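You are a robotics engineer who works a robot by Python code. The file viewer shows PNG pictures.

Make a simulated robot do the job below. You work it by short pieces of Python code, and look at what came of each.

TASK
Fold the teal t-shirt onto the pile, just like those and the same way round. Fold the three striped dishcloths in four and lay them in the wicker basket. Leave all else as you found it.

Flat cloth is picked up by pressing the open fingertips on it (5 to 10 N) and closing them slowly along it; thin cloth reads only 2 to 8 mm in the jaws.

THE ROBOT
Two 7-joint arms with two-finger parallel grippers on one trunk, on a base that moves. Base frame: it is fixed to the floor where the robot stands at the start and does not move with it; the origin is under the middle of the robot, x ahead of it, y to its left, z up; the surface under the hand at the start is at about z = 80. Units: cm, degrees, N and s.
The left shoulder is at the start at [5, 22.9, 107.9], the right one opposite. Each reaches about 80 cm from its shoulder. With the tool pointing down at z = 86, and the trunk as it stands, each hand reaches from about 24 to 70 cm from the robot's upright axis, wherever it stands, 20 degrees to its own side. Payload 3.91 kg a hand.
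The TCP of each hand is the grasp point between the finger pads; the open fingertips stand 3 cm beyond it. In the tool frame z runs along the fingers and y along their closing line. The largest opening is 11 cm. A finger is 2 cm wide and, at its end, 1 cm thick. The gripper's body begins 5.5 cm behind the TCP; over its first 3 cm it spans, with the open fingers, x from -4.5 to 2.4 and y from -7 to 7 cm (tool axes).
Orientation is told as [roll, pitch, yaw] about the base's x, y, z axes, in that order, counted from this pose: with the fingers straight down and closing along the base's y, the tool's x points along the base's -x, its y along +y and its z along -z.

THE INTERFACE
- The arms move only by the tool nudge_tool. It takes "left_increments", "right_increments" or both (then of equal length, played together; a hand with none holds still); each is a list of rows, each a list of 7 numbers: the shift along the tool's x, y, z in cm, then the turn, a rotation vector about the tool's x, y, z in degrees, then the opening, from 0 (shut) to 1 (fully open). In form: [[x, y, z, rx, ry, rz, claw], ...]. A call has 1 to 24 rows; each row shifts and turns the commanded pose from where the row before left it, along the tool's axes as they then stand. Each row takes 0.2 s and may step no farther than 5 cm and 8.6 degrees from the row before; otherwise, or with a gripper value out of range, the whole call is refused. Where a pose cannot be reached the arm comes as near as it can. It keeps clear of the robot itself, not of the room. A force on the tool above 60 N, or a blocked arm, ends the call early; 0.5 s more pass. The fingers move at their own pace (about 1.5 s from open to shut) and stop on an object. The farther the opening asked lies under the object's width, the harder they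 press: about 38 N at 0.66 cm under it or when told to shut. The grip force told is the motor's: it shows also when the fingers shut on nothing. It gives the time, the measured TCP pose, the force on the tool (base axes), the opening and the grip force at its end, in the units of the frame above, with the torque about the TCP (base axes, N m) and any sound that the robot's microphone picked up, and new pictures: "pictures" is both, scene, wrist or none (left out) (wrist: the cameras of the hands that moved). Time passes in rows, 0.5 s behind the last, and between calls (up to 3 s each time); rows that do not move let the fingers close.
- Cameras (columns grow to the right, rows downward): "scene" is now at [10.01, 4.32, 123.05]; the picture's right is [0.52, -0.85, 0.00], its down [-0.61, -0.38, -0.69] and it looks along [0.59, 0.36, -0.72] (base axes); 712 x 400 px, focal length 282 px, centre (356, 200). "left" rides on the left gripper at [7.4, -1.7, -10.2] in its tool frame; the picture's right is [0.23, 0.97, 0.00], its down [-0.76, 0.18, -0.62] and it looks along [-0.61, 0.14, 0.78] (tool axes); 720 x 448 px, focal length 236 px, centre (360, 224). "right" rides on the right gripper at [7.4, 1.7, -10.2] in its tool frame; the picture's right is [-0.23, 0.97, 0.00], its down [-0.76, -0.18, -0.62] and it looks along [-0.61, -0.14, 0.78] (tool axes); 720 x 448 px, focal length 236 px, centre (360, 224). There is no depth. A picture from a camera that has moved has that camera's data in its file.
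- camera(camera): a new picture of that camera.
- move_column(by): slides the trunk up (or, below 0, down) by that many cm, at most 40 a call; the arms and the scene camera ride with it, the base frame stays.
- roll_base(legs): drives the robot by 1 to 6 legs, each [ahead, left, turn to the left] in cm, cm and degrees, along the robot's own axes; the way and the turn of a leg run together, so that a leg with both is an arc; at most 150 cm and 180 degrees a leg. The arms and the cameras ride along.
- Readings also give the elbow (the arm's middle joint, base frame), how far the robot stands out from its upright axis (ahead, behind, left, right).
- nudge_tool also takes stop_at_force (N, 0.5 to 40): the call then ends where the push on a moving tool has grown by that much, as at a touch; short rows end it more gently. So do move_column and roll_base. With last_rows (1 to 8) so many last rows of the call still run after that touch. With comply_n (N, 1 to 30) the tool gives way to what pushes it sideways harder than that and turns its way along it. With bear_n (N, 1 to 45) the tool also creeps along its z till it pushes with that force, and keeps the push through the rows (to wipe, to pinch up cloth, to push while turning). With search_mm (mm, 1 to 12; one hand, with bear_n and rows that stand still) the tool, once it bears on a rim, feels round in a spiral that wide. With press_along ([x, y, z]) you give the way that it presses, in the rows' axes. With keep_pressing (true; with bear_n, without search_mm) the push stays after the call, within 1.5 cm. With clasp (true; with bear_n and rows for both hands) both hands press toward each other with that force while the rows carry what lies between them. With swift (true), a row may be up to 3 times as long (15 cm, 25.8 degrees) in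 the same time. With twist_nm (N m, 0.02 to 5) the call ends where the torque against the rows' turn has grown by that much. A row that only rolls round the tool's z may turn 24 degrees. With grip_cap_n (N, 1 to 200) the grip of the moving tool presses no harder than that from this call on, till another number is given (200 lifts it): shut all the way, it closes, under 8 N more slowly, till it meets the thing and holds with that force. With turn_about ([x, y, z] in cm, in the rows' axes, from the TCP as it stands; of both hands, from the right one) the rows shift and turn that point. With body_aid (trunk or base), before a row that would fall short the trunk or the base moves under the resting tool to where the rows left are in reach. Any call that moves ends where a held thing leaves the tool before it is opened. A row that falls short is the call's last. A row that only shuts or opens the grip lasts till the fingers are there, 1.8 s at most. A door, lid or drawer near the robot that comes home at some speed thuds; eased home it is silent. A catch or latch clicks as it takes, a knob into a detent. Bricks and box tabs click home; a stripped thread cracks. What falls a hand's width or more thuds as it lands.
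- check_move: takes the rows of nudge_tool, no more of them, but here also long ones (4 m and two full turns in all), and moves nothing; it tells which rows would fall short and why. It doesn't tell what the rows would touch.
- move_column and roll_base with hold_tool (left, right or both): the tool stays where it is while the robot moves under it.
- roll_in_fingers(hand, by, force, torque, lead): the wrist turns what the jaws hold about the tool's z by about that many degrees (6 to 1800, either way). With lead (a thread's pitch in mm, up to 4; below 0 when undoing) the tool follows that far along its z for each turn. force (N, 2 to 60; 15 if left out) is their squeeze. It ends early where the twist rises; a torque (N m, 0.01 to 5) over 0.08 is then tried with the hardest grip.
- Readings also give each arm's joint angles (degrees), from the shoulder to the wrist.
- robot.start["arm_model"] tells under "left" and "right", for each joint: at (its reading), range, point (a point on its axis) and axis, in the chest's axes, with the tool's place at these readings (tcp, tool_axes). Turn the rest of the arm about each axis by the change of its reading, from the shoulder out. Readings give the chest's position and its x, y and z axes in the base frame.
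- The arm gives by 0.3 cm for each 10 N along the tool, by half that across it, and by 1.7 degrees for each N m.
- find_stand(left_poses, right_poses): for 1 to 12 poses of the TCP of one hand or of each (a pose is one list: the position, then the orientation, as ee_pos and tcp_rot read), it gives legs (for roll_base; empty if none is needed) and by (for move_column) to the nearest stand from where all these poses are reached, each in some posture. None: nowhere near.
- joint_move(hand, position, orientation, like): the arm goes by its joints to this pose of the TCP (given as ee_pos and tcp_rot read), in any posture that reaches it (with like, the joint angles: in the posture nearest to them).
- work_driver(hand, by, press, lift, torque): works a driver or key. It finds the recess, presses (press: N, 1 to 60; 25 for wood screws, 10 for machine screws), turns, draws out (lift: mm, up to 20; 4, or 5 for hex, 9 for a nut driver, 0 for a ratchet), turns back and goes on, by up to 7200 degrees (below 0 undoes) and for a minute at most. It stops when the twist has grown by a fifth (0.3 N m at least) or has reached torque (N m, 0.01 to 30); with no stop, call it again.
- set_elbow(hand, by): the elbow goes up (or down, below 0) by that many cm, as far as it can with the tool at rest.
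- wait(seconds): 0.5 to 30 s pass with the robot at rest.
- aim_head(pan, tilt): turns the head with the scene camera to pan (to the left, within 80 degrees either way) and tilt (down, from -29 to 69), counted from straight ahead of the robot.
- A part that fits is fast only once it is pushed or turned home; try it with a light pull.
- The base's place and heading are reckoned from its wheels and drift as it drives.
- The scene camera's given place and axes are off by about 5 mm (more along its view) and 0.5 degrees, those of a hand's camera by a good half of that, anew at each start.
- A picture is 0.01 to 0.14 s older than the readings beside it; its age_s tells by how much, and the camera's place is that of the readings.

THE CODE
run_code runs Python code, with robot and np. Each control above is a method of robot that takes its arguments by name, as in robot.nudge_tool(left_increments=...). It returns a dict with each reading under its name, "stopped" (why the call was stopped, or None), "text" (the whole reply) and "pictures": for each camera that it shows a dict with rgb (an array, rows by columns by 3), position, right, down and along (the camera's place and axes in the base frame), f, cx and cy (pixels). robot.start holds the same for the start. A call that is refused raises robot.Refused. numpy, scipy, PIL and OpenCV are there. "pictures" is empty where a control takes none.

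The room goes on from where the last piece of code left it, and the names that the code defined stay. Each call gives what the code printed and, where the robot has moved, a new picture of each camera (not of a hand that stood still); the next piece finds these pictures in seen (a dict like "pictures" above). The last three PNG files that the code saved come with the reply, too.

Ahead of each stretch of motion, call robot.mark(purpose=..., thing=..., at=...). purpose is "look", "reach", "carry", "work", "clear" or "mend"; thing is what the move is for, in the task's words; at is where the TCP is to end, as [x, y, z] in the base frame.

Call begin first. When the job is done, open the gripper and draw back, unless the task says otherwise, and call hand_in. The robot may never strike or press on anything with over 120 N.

Request:
begin()

```text
The code runs in /workdir/runs/start0.
time_s: 0.0
left_ee_pos: [28.73, 29.68, 103.14]
left_tcp_rot: [-0.4, -0.3, -0.1]
left_force: [0.0, 0.0, 0.0]
left_torque: [0.0, 0.0, 0.0]
left_gripper_width: 10.99
left_finger_force: 0.1
left_joint angles: [1.6, 117.3, 20.3, 132.1, -55.6, 86.1, -134.4]
left_elbow: [6.5, 50.12, 122.82]
right_ee_pos: [41.24, 4.38, 103.07]
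right_tcp_rot: [0.1, 0.1, 0.3]
right_force: [0.0, 0.0, 0.0]
right_torque: [0.0, 0.0, 0.0]
right_gripper_width: 10.99
right_finger_force: 0.1
right_joint angles: [111.4, 7.0, -90.1, 85.6, -68.9, 94.0, -101.0]
right_elbow: [33.89, -24.69, 119.2]
trunk travel left (down, up): [-29.9, 20.4]
robot x, y, heading: [-0.2, -0.05, 0.2]
stands out: [46.0, 30.0, 58.0, 30.0]
chest position: [0.01, -0.01, 107.93]
chest axes: [[1.0, 0.0, 0.0], [0.0, 1.0, 0.0], [0.0, 0.0, 1.0]]
head pan, tilt: [31.4, 46.1]
at 0 s; pictures: scene, right, left
```

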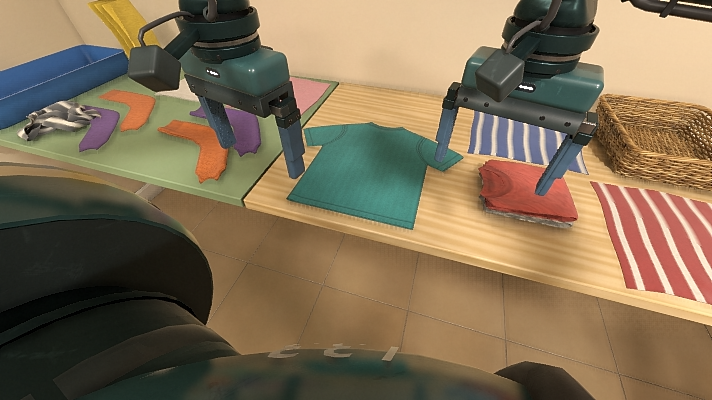

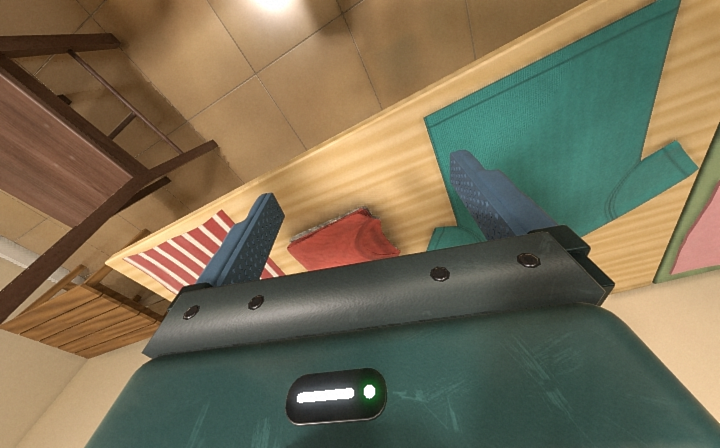

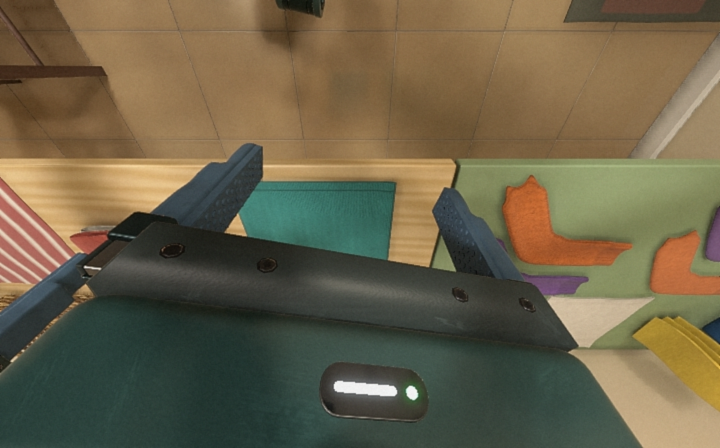

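```python
import numpy as np, cv2
from PIL import Image
print(robot.start.keys())
print(robot.start['text'])
for k,p in robot.start['pictures'].items():
    print(k,{a:(b if a!='rgb' else b.shape) for a,b in p.items()})
print(robot.start['arm_model'])
def save(p,name,s=2,box=None):
    im=Image.fromarray(p['rgb'].astype(np.uint8))
    if box: im=im.crop(box)
    im=im.resize((int(im.width*s),int(im.height*s)),Image.BICUBIC); im.save(name)
save(robot.start['pictures']['scene'],'s0.png',2.5)
```

```text
dict_keys(['stopped', 'text', 'time_s', 'left_ee_pos', 'left_tcp_rot', 'left_force', 'left_torque', 'left_gripper_width', 'left_finger_force', 'left_joint angles', 'left_elbow', 'right_ee_pos', 'right_tcp_rot', 'right_force', 'right_torque', 'right_gripper_width', 'right_finger_force', 'right_joint angles', 'right_elbow', 'trunk travel left (down, up)', 'robot x, y, heading', 'stands out', 'chest position', 'chest axes', 'head pan, tilt', 'pictures', 'arm_model'])
time_s: 0.0
left_ee_pos: [28.73, 29.68, 103.14]
left_tcp_rot: [-0.4, -0.3, -0.1]
left_force: [0.0, 0.0, 0.0]
left_torque: [0.0, 0.0, 0.0]
left_gripper_width: 10.99
left_finger_force: 0.1
left_joint angles: [1.6, 117.3, 20.3, 132.1, -55.6, 86.1, -134.4]
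left_elbow: [6.5, 50.12, 122.82]
right_ee_pos: [41.24, 4.38, 103.07]
right_tcp_rot: [0.1, 0.1, 0.3]
right_force: [0.0, 0.0, 0.0]
right_torque: [0.0, 0.0, 0.0]
right_gripper_width: 10.99
right_finger_force: 0.1
right_joint angles: [111.4, 7.0, -90.1, 85.6, -68.9, 94.0, -101.0]
right_elbow: [33.89, -24.69, 119.2]
trunk travel left (down, up): [-29.9, 20.4]
robot x, y, heading: [-0.2, -0.05, 0.2]
stands out: [46.0, 30.0, 58.0, 30.0]
chest position: [0.01, -0.01, 107.93]
chest axes: [[1.0, 0.0, 0.0], [0.0, 1.0, 0.0], [0.0, 0.0, 1.0]]
head pan, tilt: [31.4, 46.1]
scene {'position': array([ 10.01,   4.32, 123.05]), 'right': array([ 0.5208, -0.8537,  0.    ]), 'down': array([-0.6147, -0.375 , -0.6939]), 'along': array([ 0.5924,  0.3614, -0.72  ]), 'f': 281.8, 'cx': 356.0, 'cy': 200.0, 'age_s': 0.029, 'rgb': (400, 712, 3)}
right {'position': array([ 33.94,   5.96, 113.36]), 'right': array([0.2219, 0.9751, 0.0023]), 'down': array([ 0.763 , -0.1751,  0.6222]), 'along': array([ 0.6071, -0.1364, -0.7828]), 'f': 236.2, 'cx': 360.0, 'cy': 224.0, 'age_s': 0.041, 'rgb': (448, 720, 3)}
left {'position': array([ 21.29,  28.04, 113.34]), 'right': array([-0.2247,  0.9744, -0.0075]), 'down': array([0.7585, 0.1796, 0.6266]), 'along': array([ 0.6118,  0.1351, -0.7794]), 'f': 236.2, 'cx': 360.0, 'cy': 224.0, 'age_s': 0.023, 'rgb': (448, 720, 3)}
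{'left': {'at': [1.55, 117.29, 20.33, 132.15, -55.56, 86.06, -134.45], 'range': [[-66.0, 170.0], [-23.0, 147.0], [-147.0, 147.0], [2.0, 144.0], [-164.0, 164.0], [-115.0, 115.0], [-172.0, 172.0]], 'point': [[5.0, 16.46, 0.0], [5.0, 22.9, 0.0], [4.88, 31.16, 4.26], [6.47, 50.13, 14.88], [14.39, 44.38, 15.43], [28.62, 29.8, 14.21], [28.65, 29.76, 8.71]], 'axis': [[0.0, -1.0, 0.0], [0.9996, 0.0, 0.0271], [0.0124, -0.8887, -0.4583], [0.3698, 0.43, -0.8236], [-0.6971, 0.7144, 0.06], [0.7157, 0.6984, -0.0007], [-0.0056, 0.0068, 1.0]], 'slides': [False, False, False, False, False, False, False], 'tcp': [28.72, 29.67, -4.79], 'tool_axes': [[-1.0, 0.0025, -0.0056], [0.0026, 1.0, -0.0068], [0.0056, -0.0068, -1.0]]}, 'right': {'at': [111.38, 7.0, -90.1, 85.56, -68.92, 93.96, -101.0], 'range': [[-66.0, 170.0], [-23.0, 147.0], [-147.0, 147.0], [2.0, 144.0], [-164.0, 164.0], [-115.0, 115.0], [-172.0, 172.0]], 'point': [[5.0, -16.46, 0.0], [5.0, -22.9, 0.0], [13.6, -24.03, 3.37], [33.88, -24.69, 11.3], [37.48, -15.68, 12.7], [41.26, 4.32, 14.14], [41.25, 4.33, 8.64]], 'axis': [[0.0, -1.0, 0.0], [0.3646, 0.0, -0.9312], [0.9242, -0.1218, 0.3619], [-0.3644, 0.0017, 0.9312], [0.1852, 0.9802, 0.0707], [-0.9826, 0.1855, 0.0013], [-0.001, 0.0018, -1.0]], 'slides': [False, False, False, False, False, False, False], 'tcp': [41.24, 4.35, -4.86], 'tool_axes': [[-1.0, -0.0054, 0.001], [-0.0054, 1.0, 0.0018], [-0.001, 0.0018, -1.0]]}}
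at 0 s; pictures: s0.png
```

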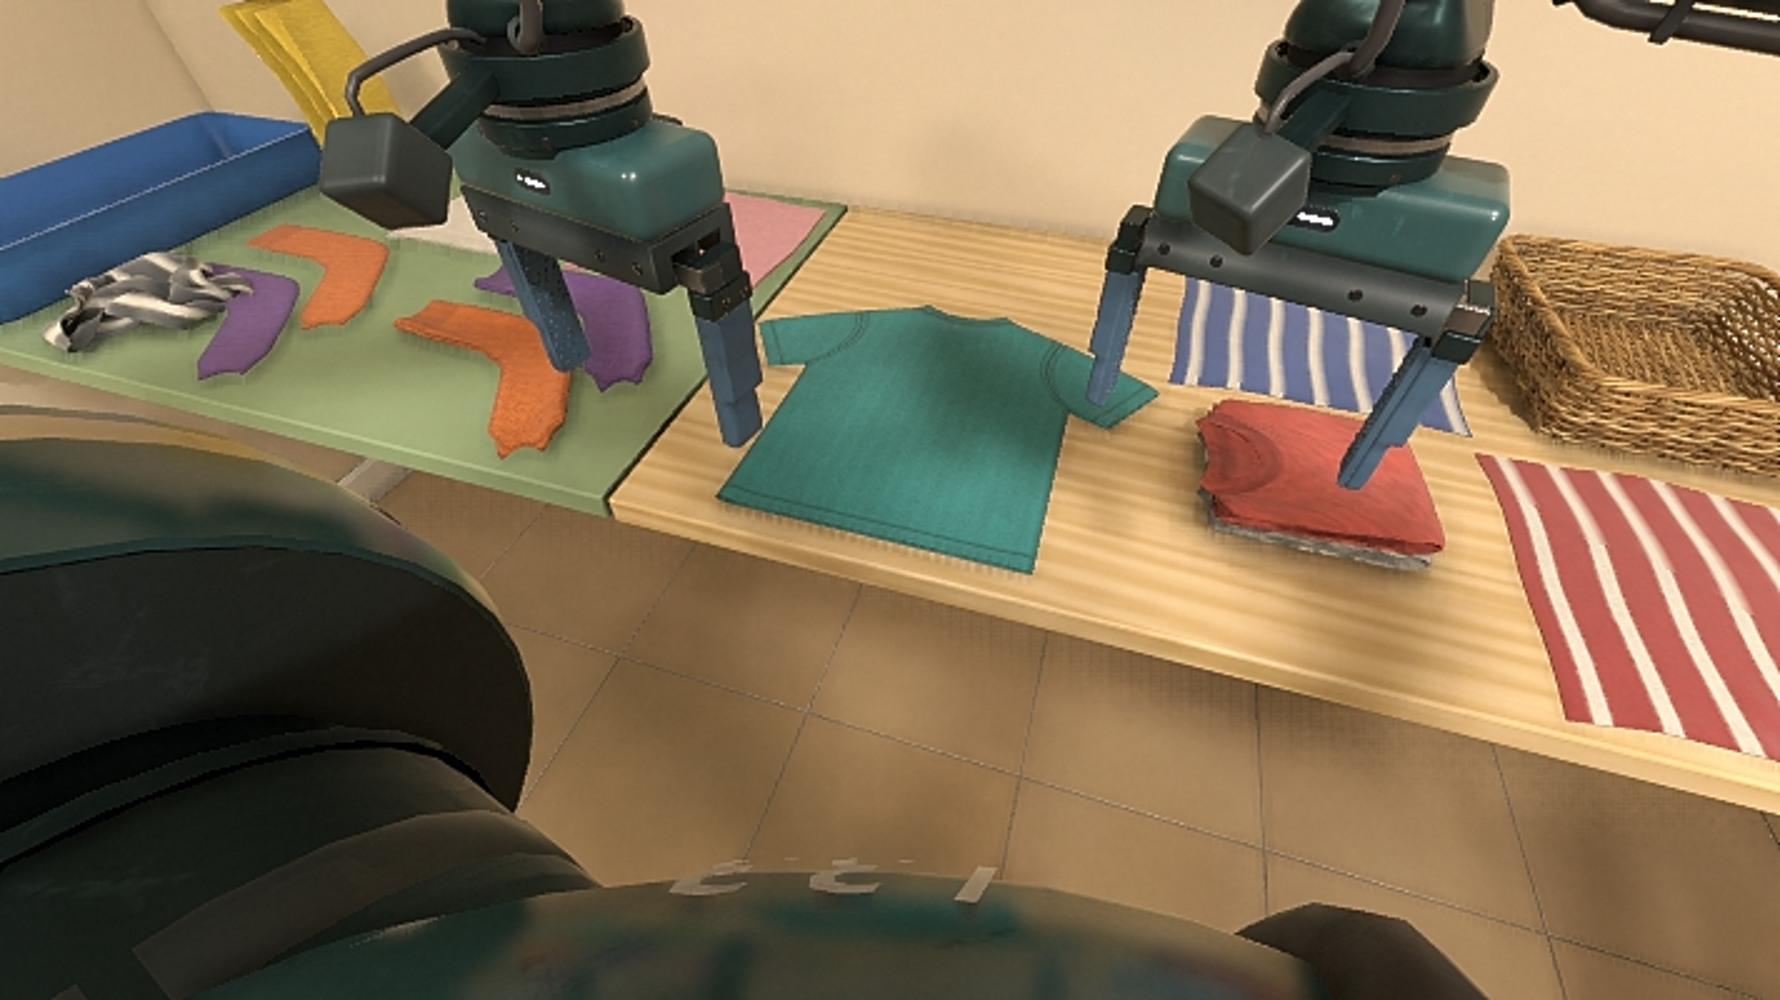

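```python
def ray(p,u,v):
    return p['along']+p['right']*(u-p['cx'])/p['f']+p['down']*(v-p['cy'])/p['f']
def bp(p,u,v,z=80.):
    d=ray(p,u,v); o=np.array(p['position']); return o+d*(z-o[2])/d[2]
def proj(p,P):
    d=np.array(P,float)-np.array(p['position'])
    w=d@p['along']
    return np.stack([p['cx']+p['f']*(d@p['right'])/w, p['cy']+p['f']*(d@p['down'])/w],-1)
def ortho(p,name,xr=(10,100),yr=(-70,90),z=80.,s=10,grid=10):
    xs=np.arange(xr[1],xr[0],-1/s); ys=np.arange(yr[1],yr[0],-1/s)
    X,Y=np.meshgrid(xs,ys,indexing='ij')
    P=np.stack([X,Y,np.full_like(X,z)],-1)
    uv=proj(p,P).astype(np.float32)
    w=(P-np.array(p['position']))@p['along']
    uv[w<=0]=-10
    im=cv2.remap(p['rgb'].astype(np.uint8),uv[...,0]-0.5,uv[...,1]-0.5,cv2.INTER_CUBIC)
    im=np.ascontiguousarray(im)
    if grid:
        ov=im.copy()
        for x in range(int(np.ceil(xr[0]/grid)*grid),int(xr[1])+1,grid):
            r=int((xr[1]-x)*s); cv2.line(ov,(0,r),(im.shape[1],r),(255,255,255),1); cv2.putText(im,str(x),(2,r-2),0,0.5,(255,255,0),1);cv2.putText(ov,str(x),(2,r-2),0,0.5,(255,255,0),1)
        for y in range(int(np.ceil(yr[0]/grid)*grid),int(yr[1])+1,grid):
            c=int((yr[1]-y)*s); cv2.line(ov,(c,0),(c,im.shape[0]),(255,255,255),1); cv2.putText(im,str(y),(c+2,14),0,0.5,(255,255,0),1);cv2.putText(ov,str(y),(c+2,14),0,0.5,(255,255,0),1)
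        im=cv2.addWeighted(im,0.7,ov,0.3,0)
    if name: Image.fromarray(im).save(name)
    return im
S0=robot.start['pictures']['scene']
ortho(S0,'o0.png',xr=(0,100),yr=(-50,120))
robot.mark(purpose='look',thing='dishcloths and wicker basket',at=[41.24,4.38,103.07])
r=robot.aim_head(pan=-22,tilt=42)
S1=r['pictures']['scene']
print(r['text'])
save(S1,'s1.png',2.5)
ortho(S1,'o1.png',xr=(20,120),yr=(-110,50))
```

```text
time_s: 1.6
left_ee_pos: [28.73, 29.68, 103.14]
left_tcp_rot: [-0.4, -0.3, -0.1]
left_force: [0.0, 0.0, 0.0]
left_torque: [-0.01, 0.0, 0.0]
left_gripper_width: 10.99
left_finger_force: 0.0
left_joint angles: [1.6, 117.3, 20.3, 132.1, -55.6, 86.1, -134.4]
left_elbow: [6.5, 50.12, 122.82]
right_ee_pos: [41.24, 4.38, 103.07]
right_tcp_rot: [0.1, 0.1, 0.3]
right_force: [0.1, 0.0, -0.2]
right_torque: [0.0, 0.01, 0.0]
right_gripper_width: 10.99
right_finger_force: 0.0
right_joint angles: [111.4, 7.0, -90.1, 85.6, -68.9, 94.0, -101.0]
right_elbow: [33.89, -24.69, 119.2]
trunk travel left (down, up): [-29.9, 20.4]
robot x, y, heading: [-0.2, -0.05, 0.2]
stands out: [46.0, 30.0, 58.0, 30.0]
chest position: [0.01, -0.01, 107.93]
chest axes: [[1.0, 0.0, 0.0], [0.0, 1.0, 0.0], [0.0, 0.0, 1.0]]
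head pan, tilt: [-22.1, 42.0]
at 2 s; pictures: scene, o0.png, s1.png, o1.png
```

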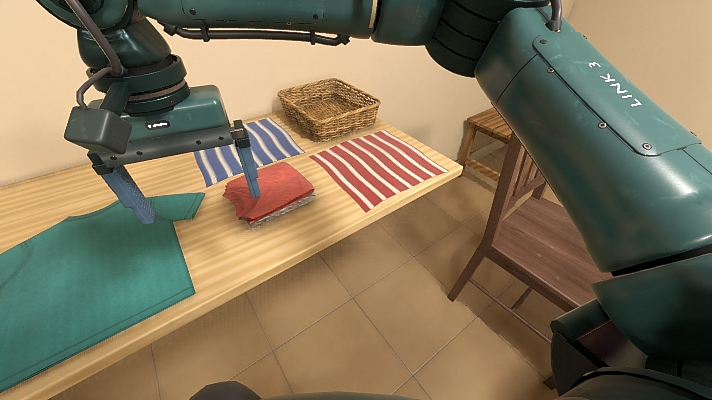

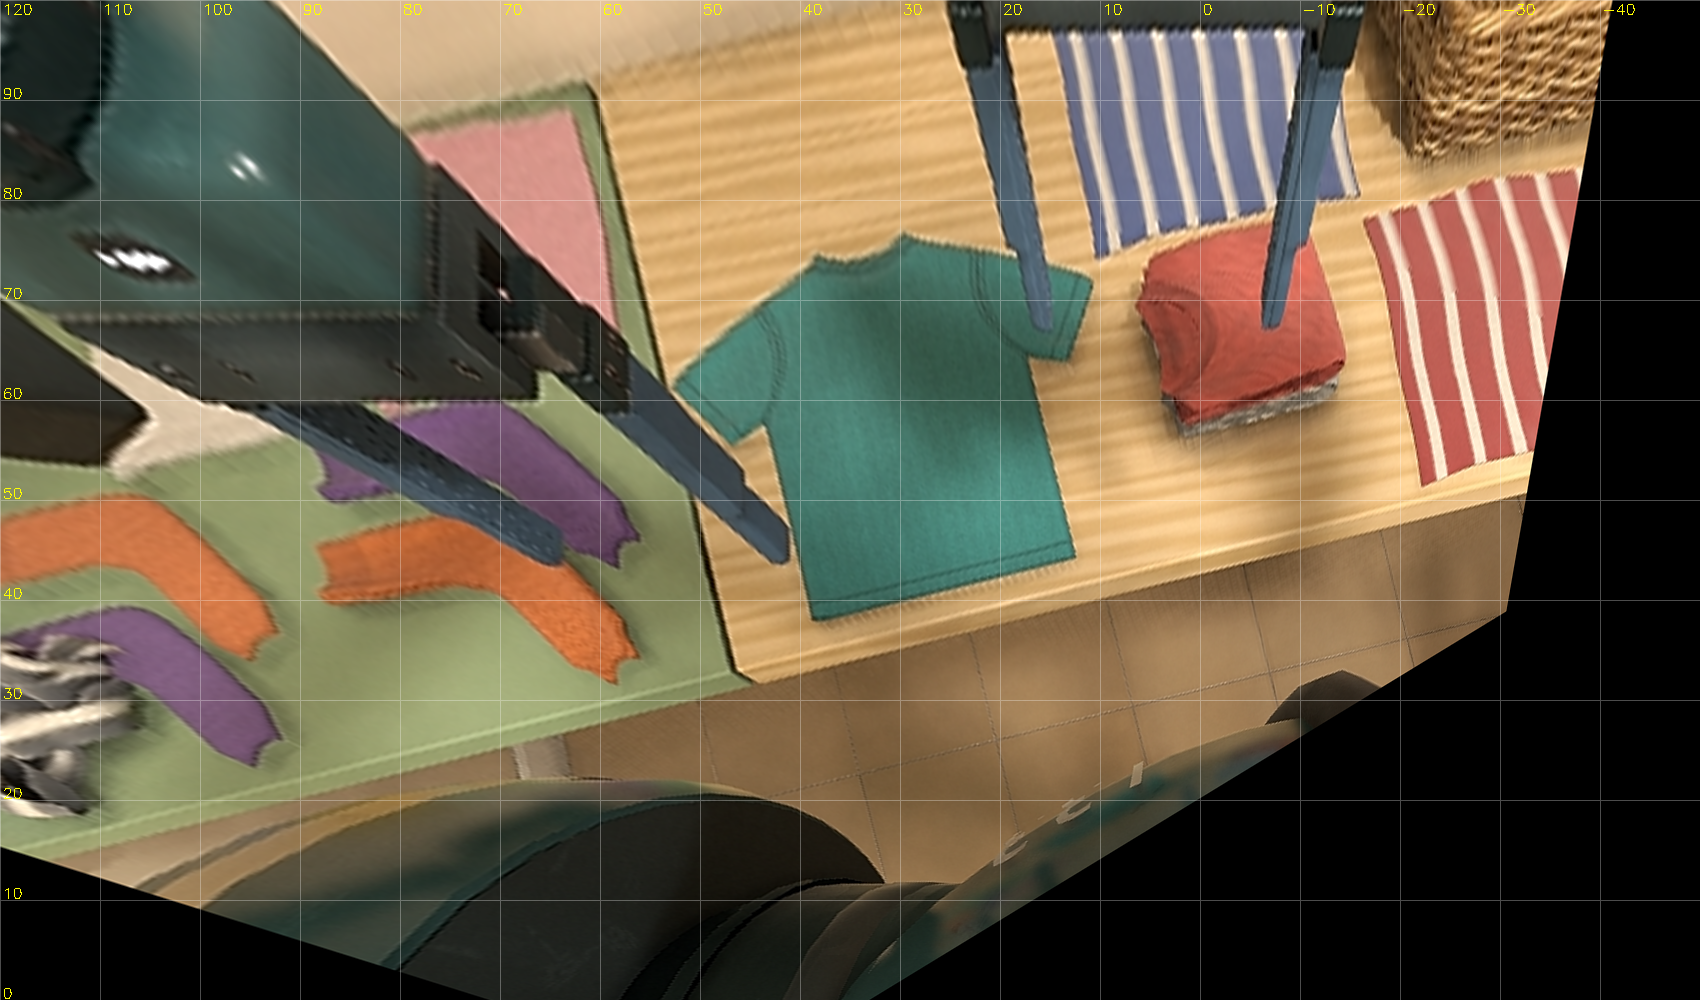

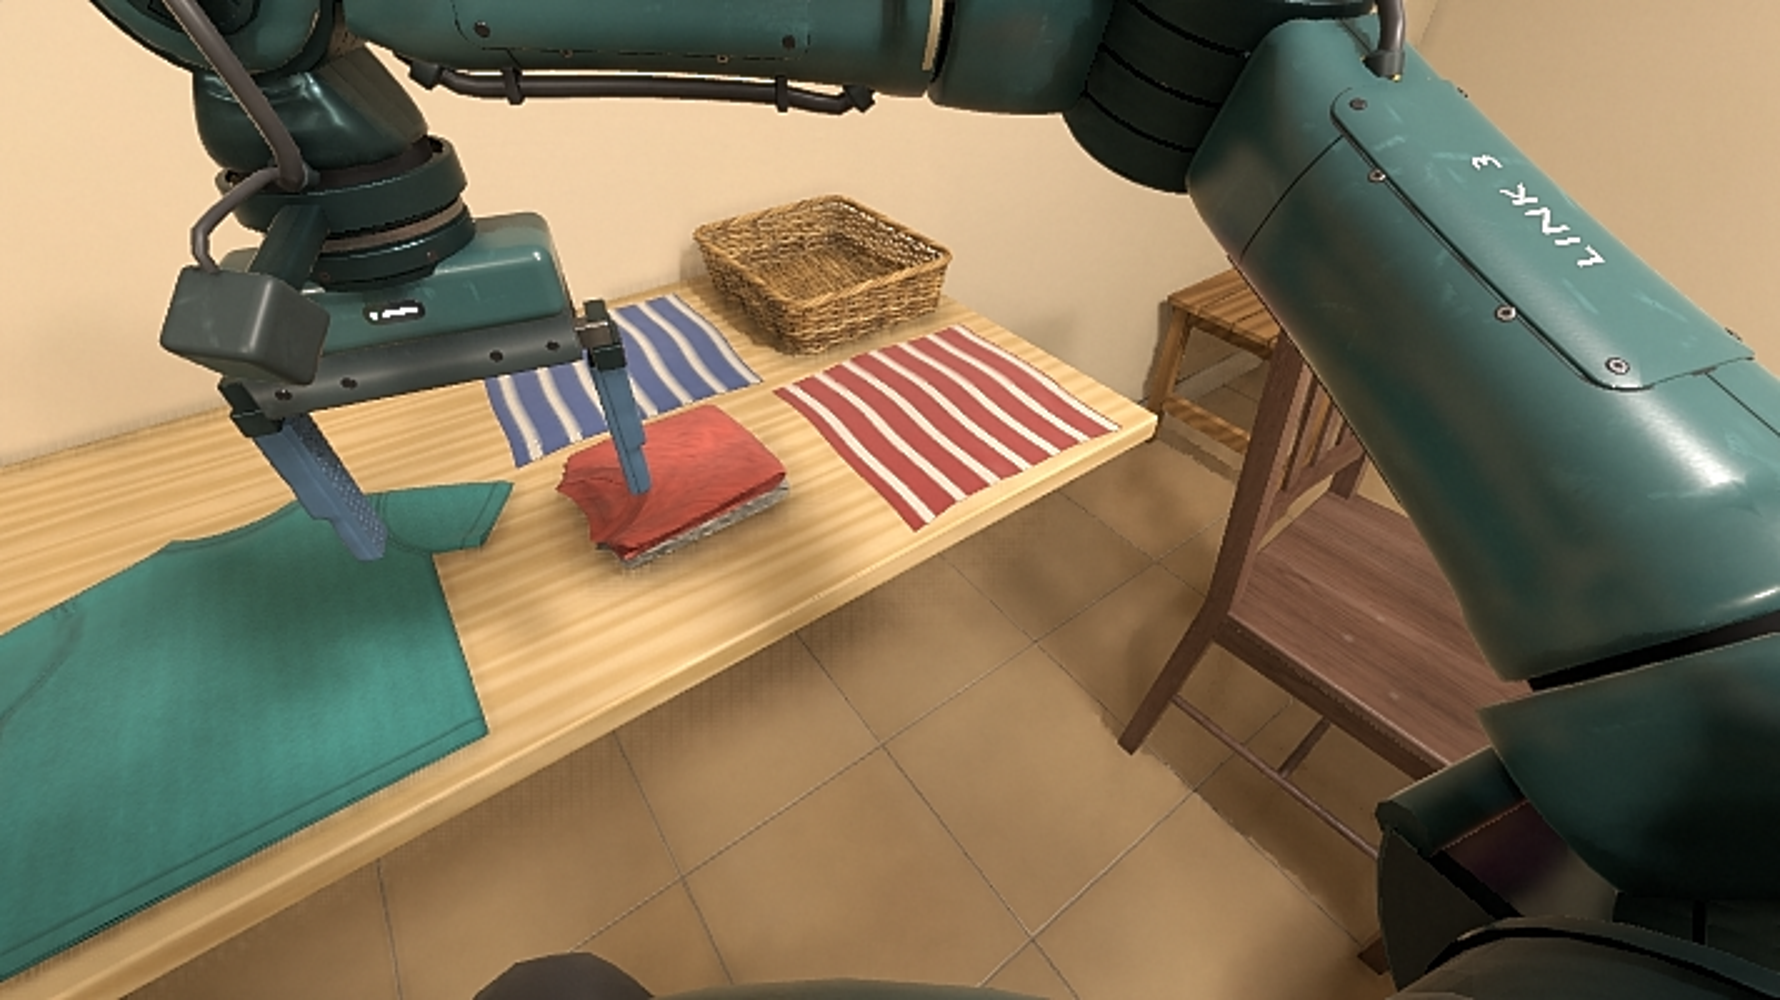

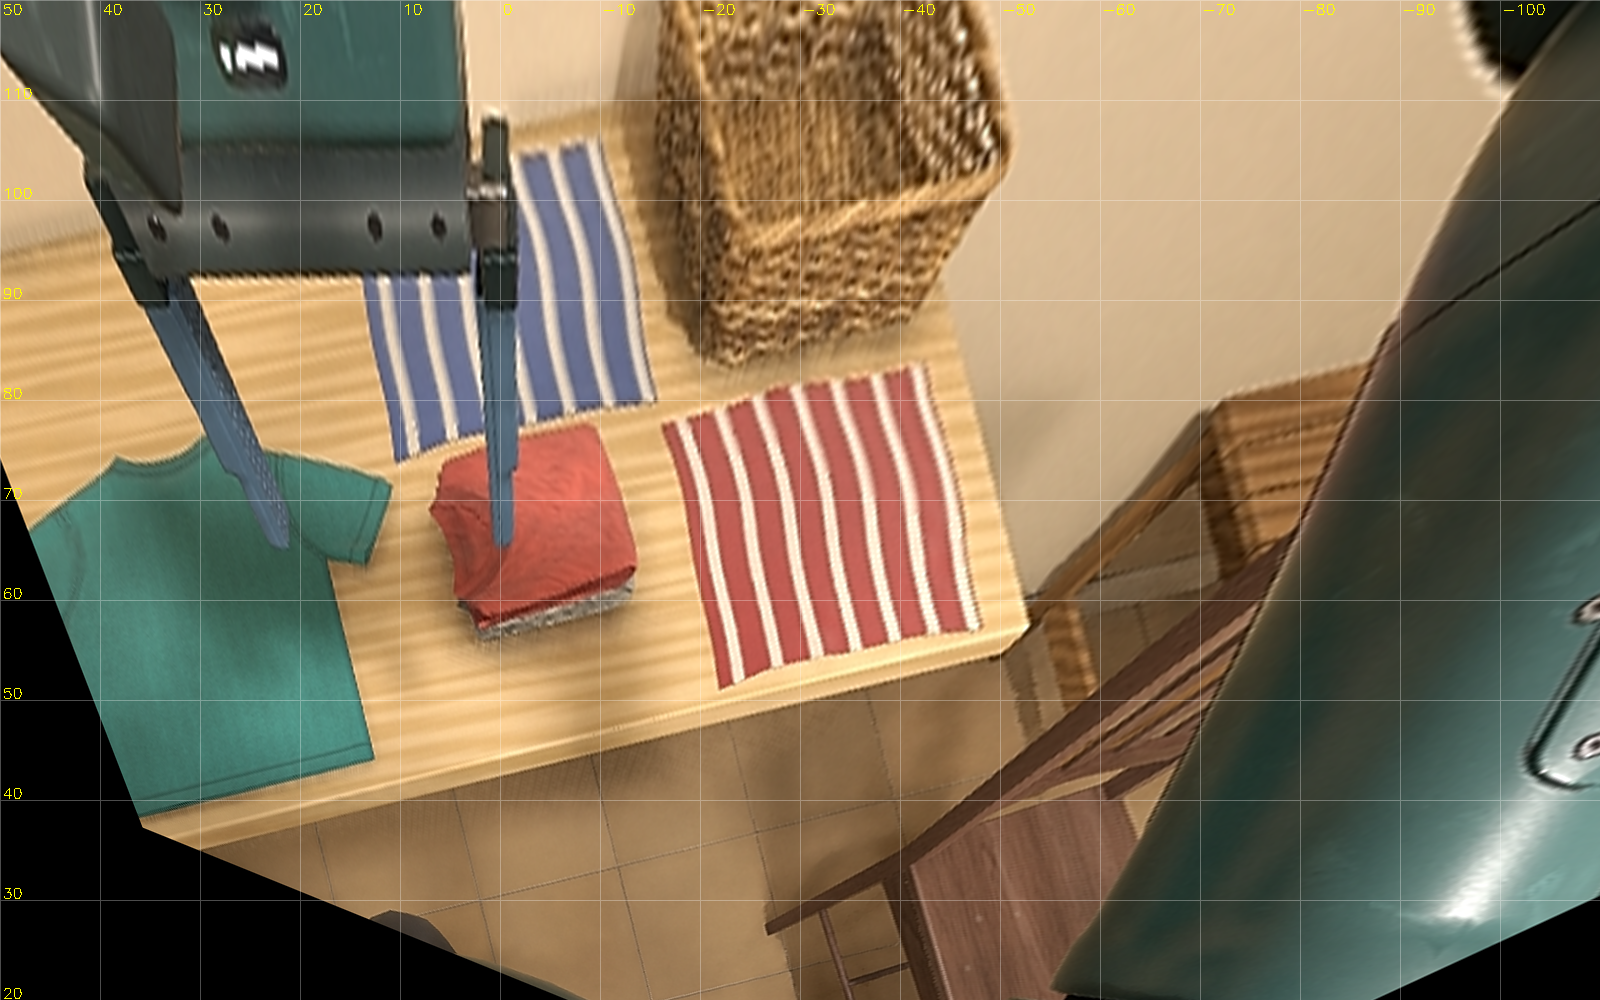

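```python
save(S1,'p1.png',8,(200,140,340,250))
save(S0,'p0.png',8,(455,140,595,250))
robot.mark(purpose='look',thing='third striped dishcloth',at=[28.73,29.68,103.14])
r=robot.aim_head(pan=68,tilt=30)
S2=r['pictures']['scene']
save(S2,'s2.png',2.5)
```

```text
at 4 s; pictures: scene, p1.png, p0.png, s2.png
```

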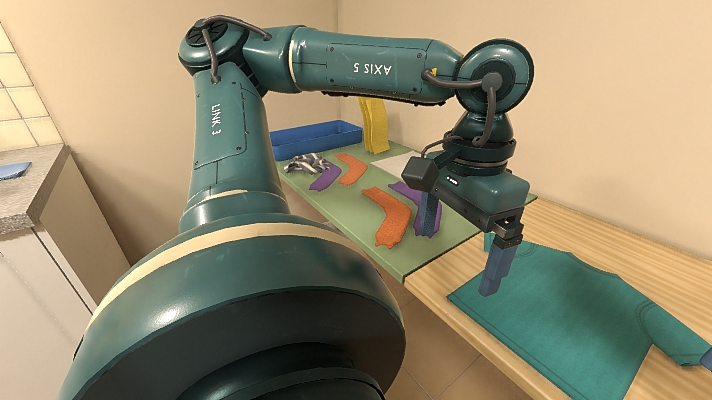

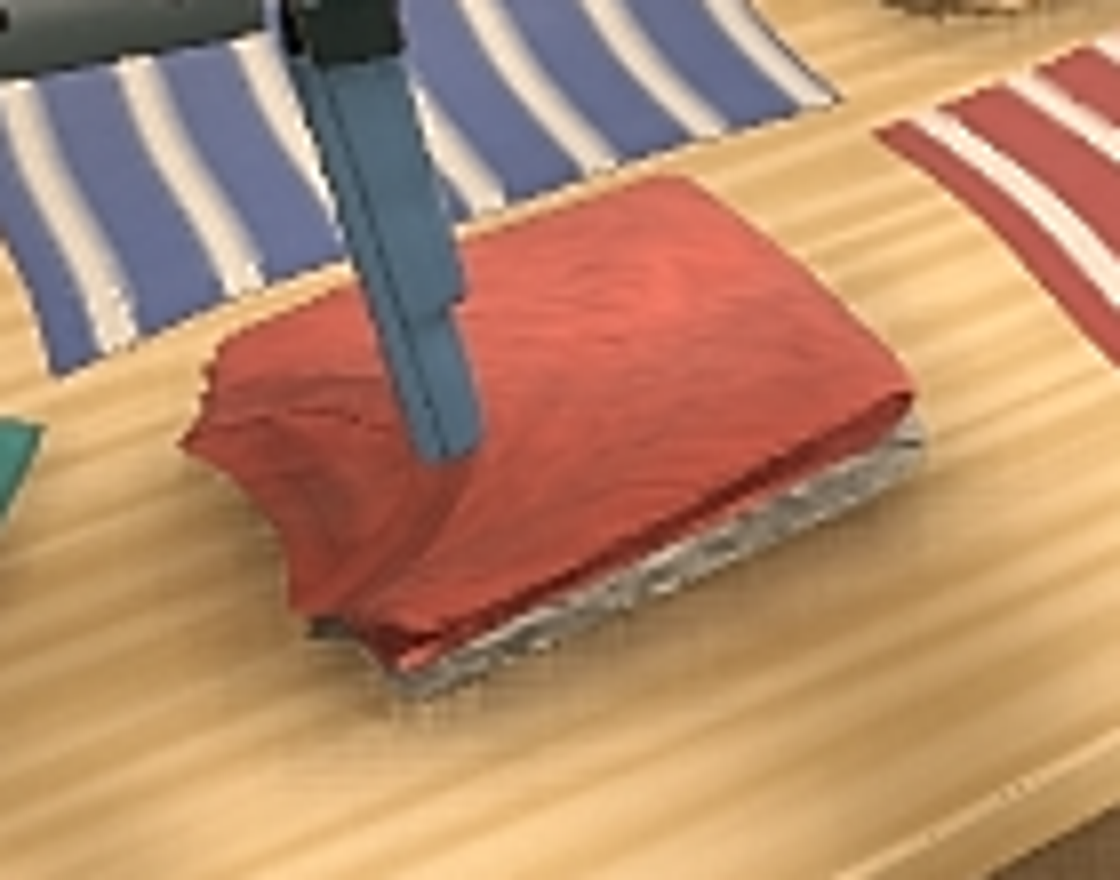

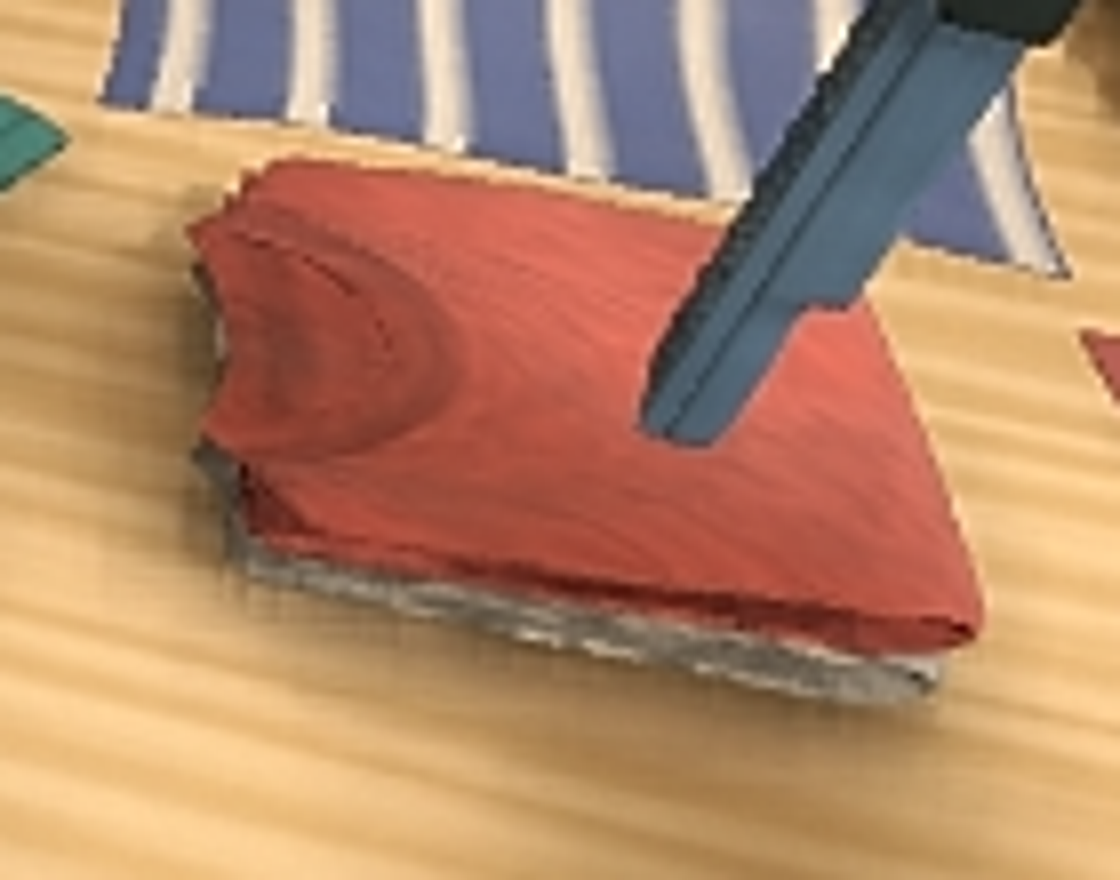

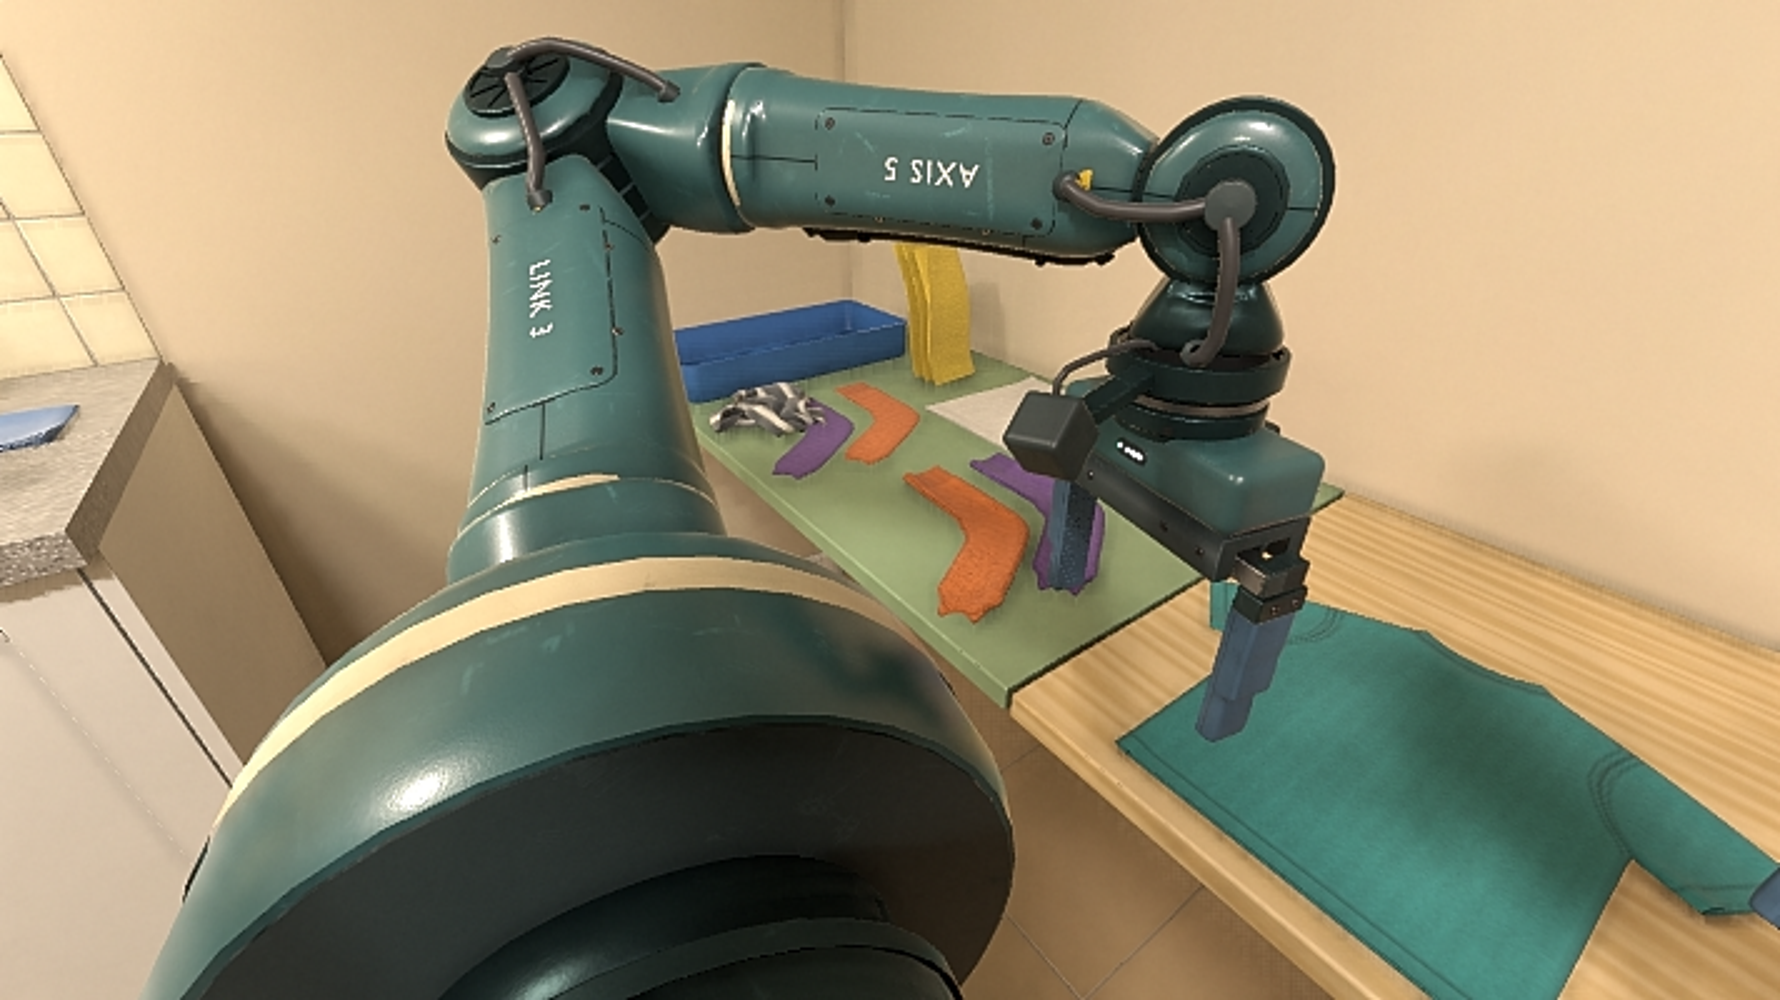

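```python
TH=np.radians(14.0)
U=np.array([np.cos(TH),np.sin(TH),0]); V=np.array([-np.sin(TH),np.cos(TH),0]); Z=np.array([0,0,1.])
def W(u,v,z): return u*U+v*V+z*Z
def T(P): P=np.array(P,float); return np.stack([P@U,P@V,P@Z],-1)
def orthoT(p,name,ur=(40,105),vr=(-70,50),z=80.,s=14,grid=5,pts=None):
    us=ur[1]-(np.arange(int((ur[1]-ur[0])*s))+0.5)/s; vs=vr[1]-(np.arange(int((vr[1]-vr[0])*s))+0.5)/s
    A,B=np.meshgrid(us,vs,indexing='ij')
    P=A[...,None]*U+B[...,None]*V+z*Z
    uv=proj(p,P).astype(np.float32)
    w=(P-np.array(p['position']))@p['along']
    uv[w<=0]=-10
    im=np.ascontiguousarray(cv2.remap(p['rgb'].astype(np.uint8),uv[...,0]-0.5,uv[...,1]-0.5,cv2.INTER_CUBIC))
    if grid:
        ov=im.copy()
        for x in range(int(np.ceil(ur[0]/grid)*grid),int(ur[1])+1,grid):
            r=int((ur[1]-x)*s); cv2.line(ov,(0,r),(im.shape[1],r),(255,255,255),1)
            for q in (im,ov): cv2.putText(q,str(x),(2,r-2),0,0.5,(0,0,255),1)
        for y in range(int(np.ceil(vr[0]/grid)*grid),int(vr[1])+1,grid):
            c=int((vr[1]-y)*s); cv2.line(ov,(c,0),(c,im.shape[0]),(255,255,255),1)
            for q in (im,ov): cv2.putText(q,str(y),(c+2,14),0,0.5,(0,0,255),1)
        im=cv2.addWeighted(im,0.75,ov,0.25,0)
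    if pts is not None:
        for a,b in pts: cv2.circle(im,(int((vr[1]-b)*s),int((ur[1]-a)*s)),4,(255,0,255),-1)
    if name: Image.fromarray(im).save(name)
    return im
L0=robot.start['pictures']['left']; R0c=robot.start['pictures']['right']
orthoT(S0,'a.png',ur=(40,90),vr=(-35,45),s=20)
orthoT(R0c,'b.png',ur=(40,90),vr=(-35,45),s=20)
save(L0,'c.png',5,(220,0,400,60))
print(S1['position'],S2['position'])
```

```text
[ 10.92  -3.24 123.65] [  6.43   8.67 125.54]
at 4 s; pictures: a.png, b.png, c.png
```

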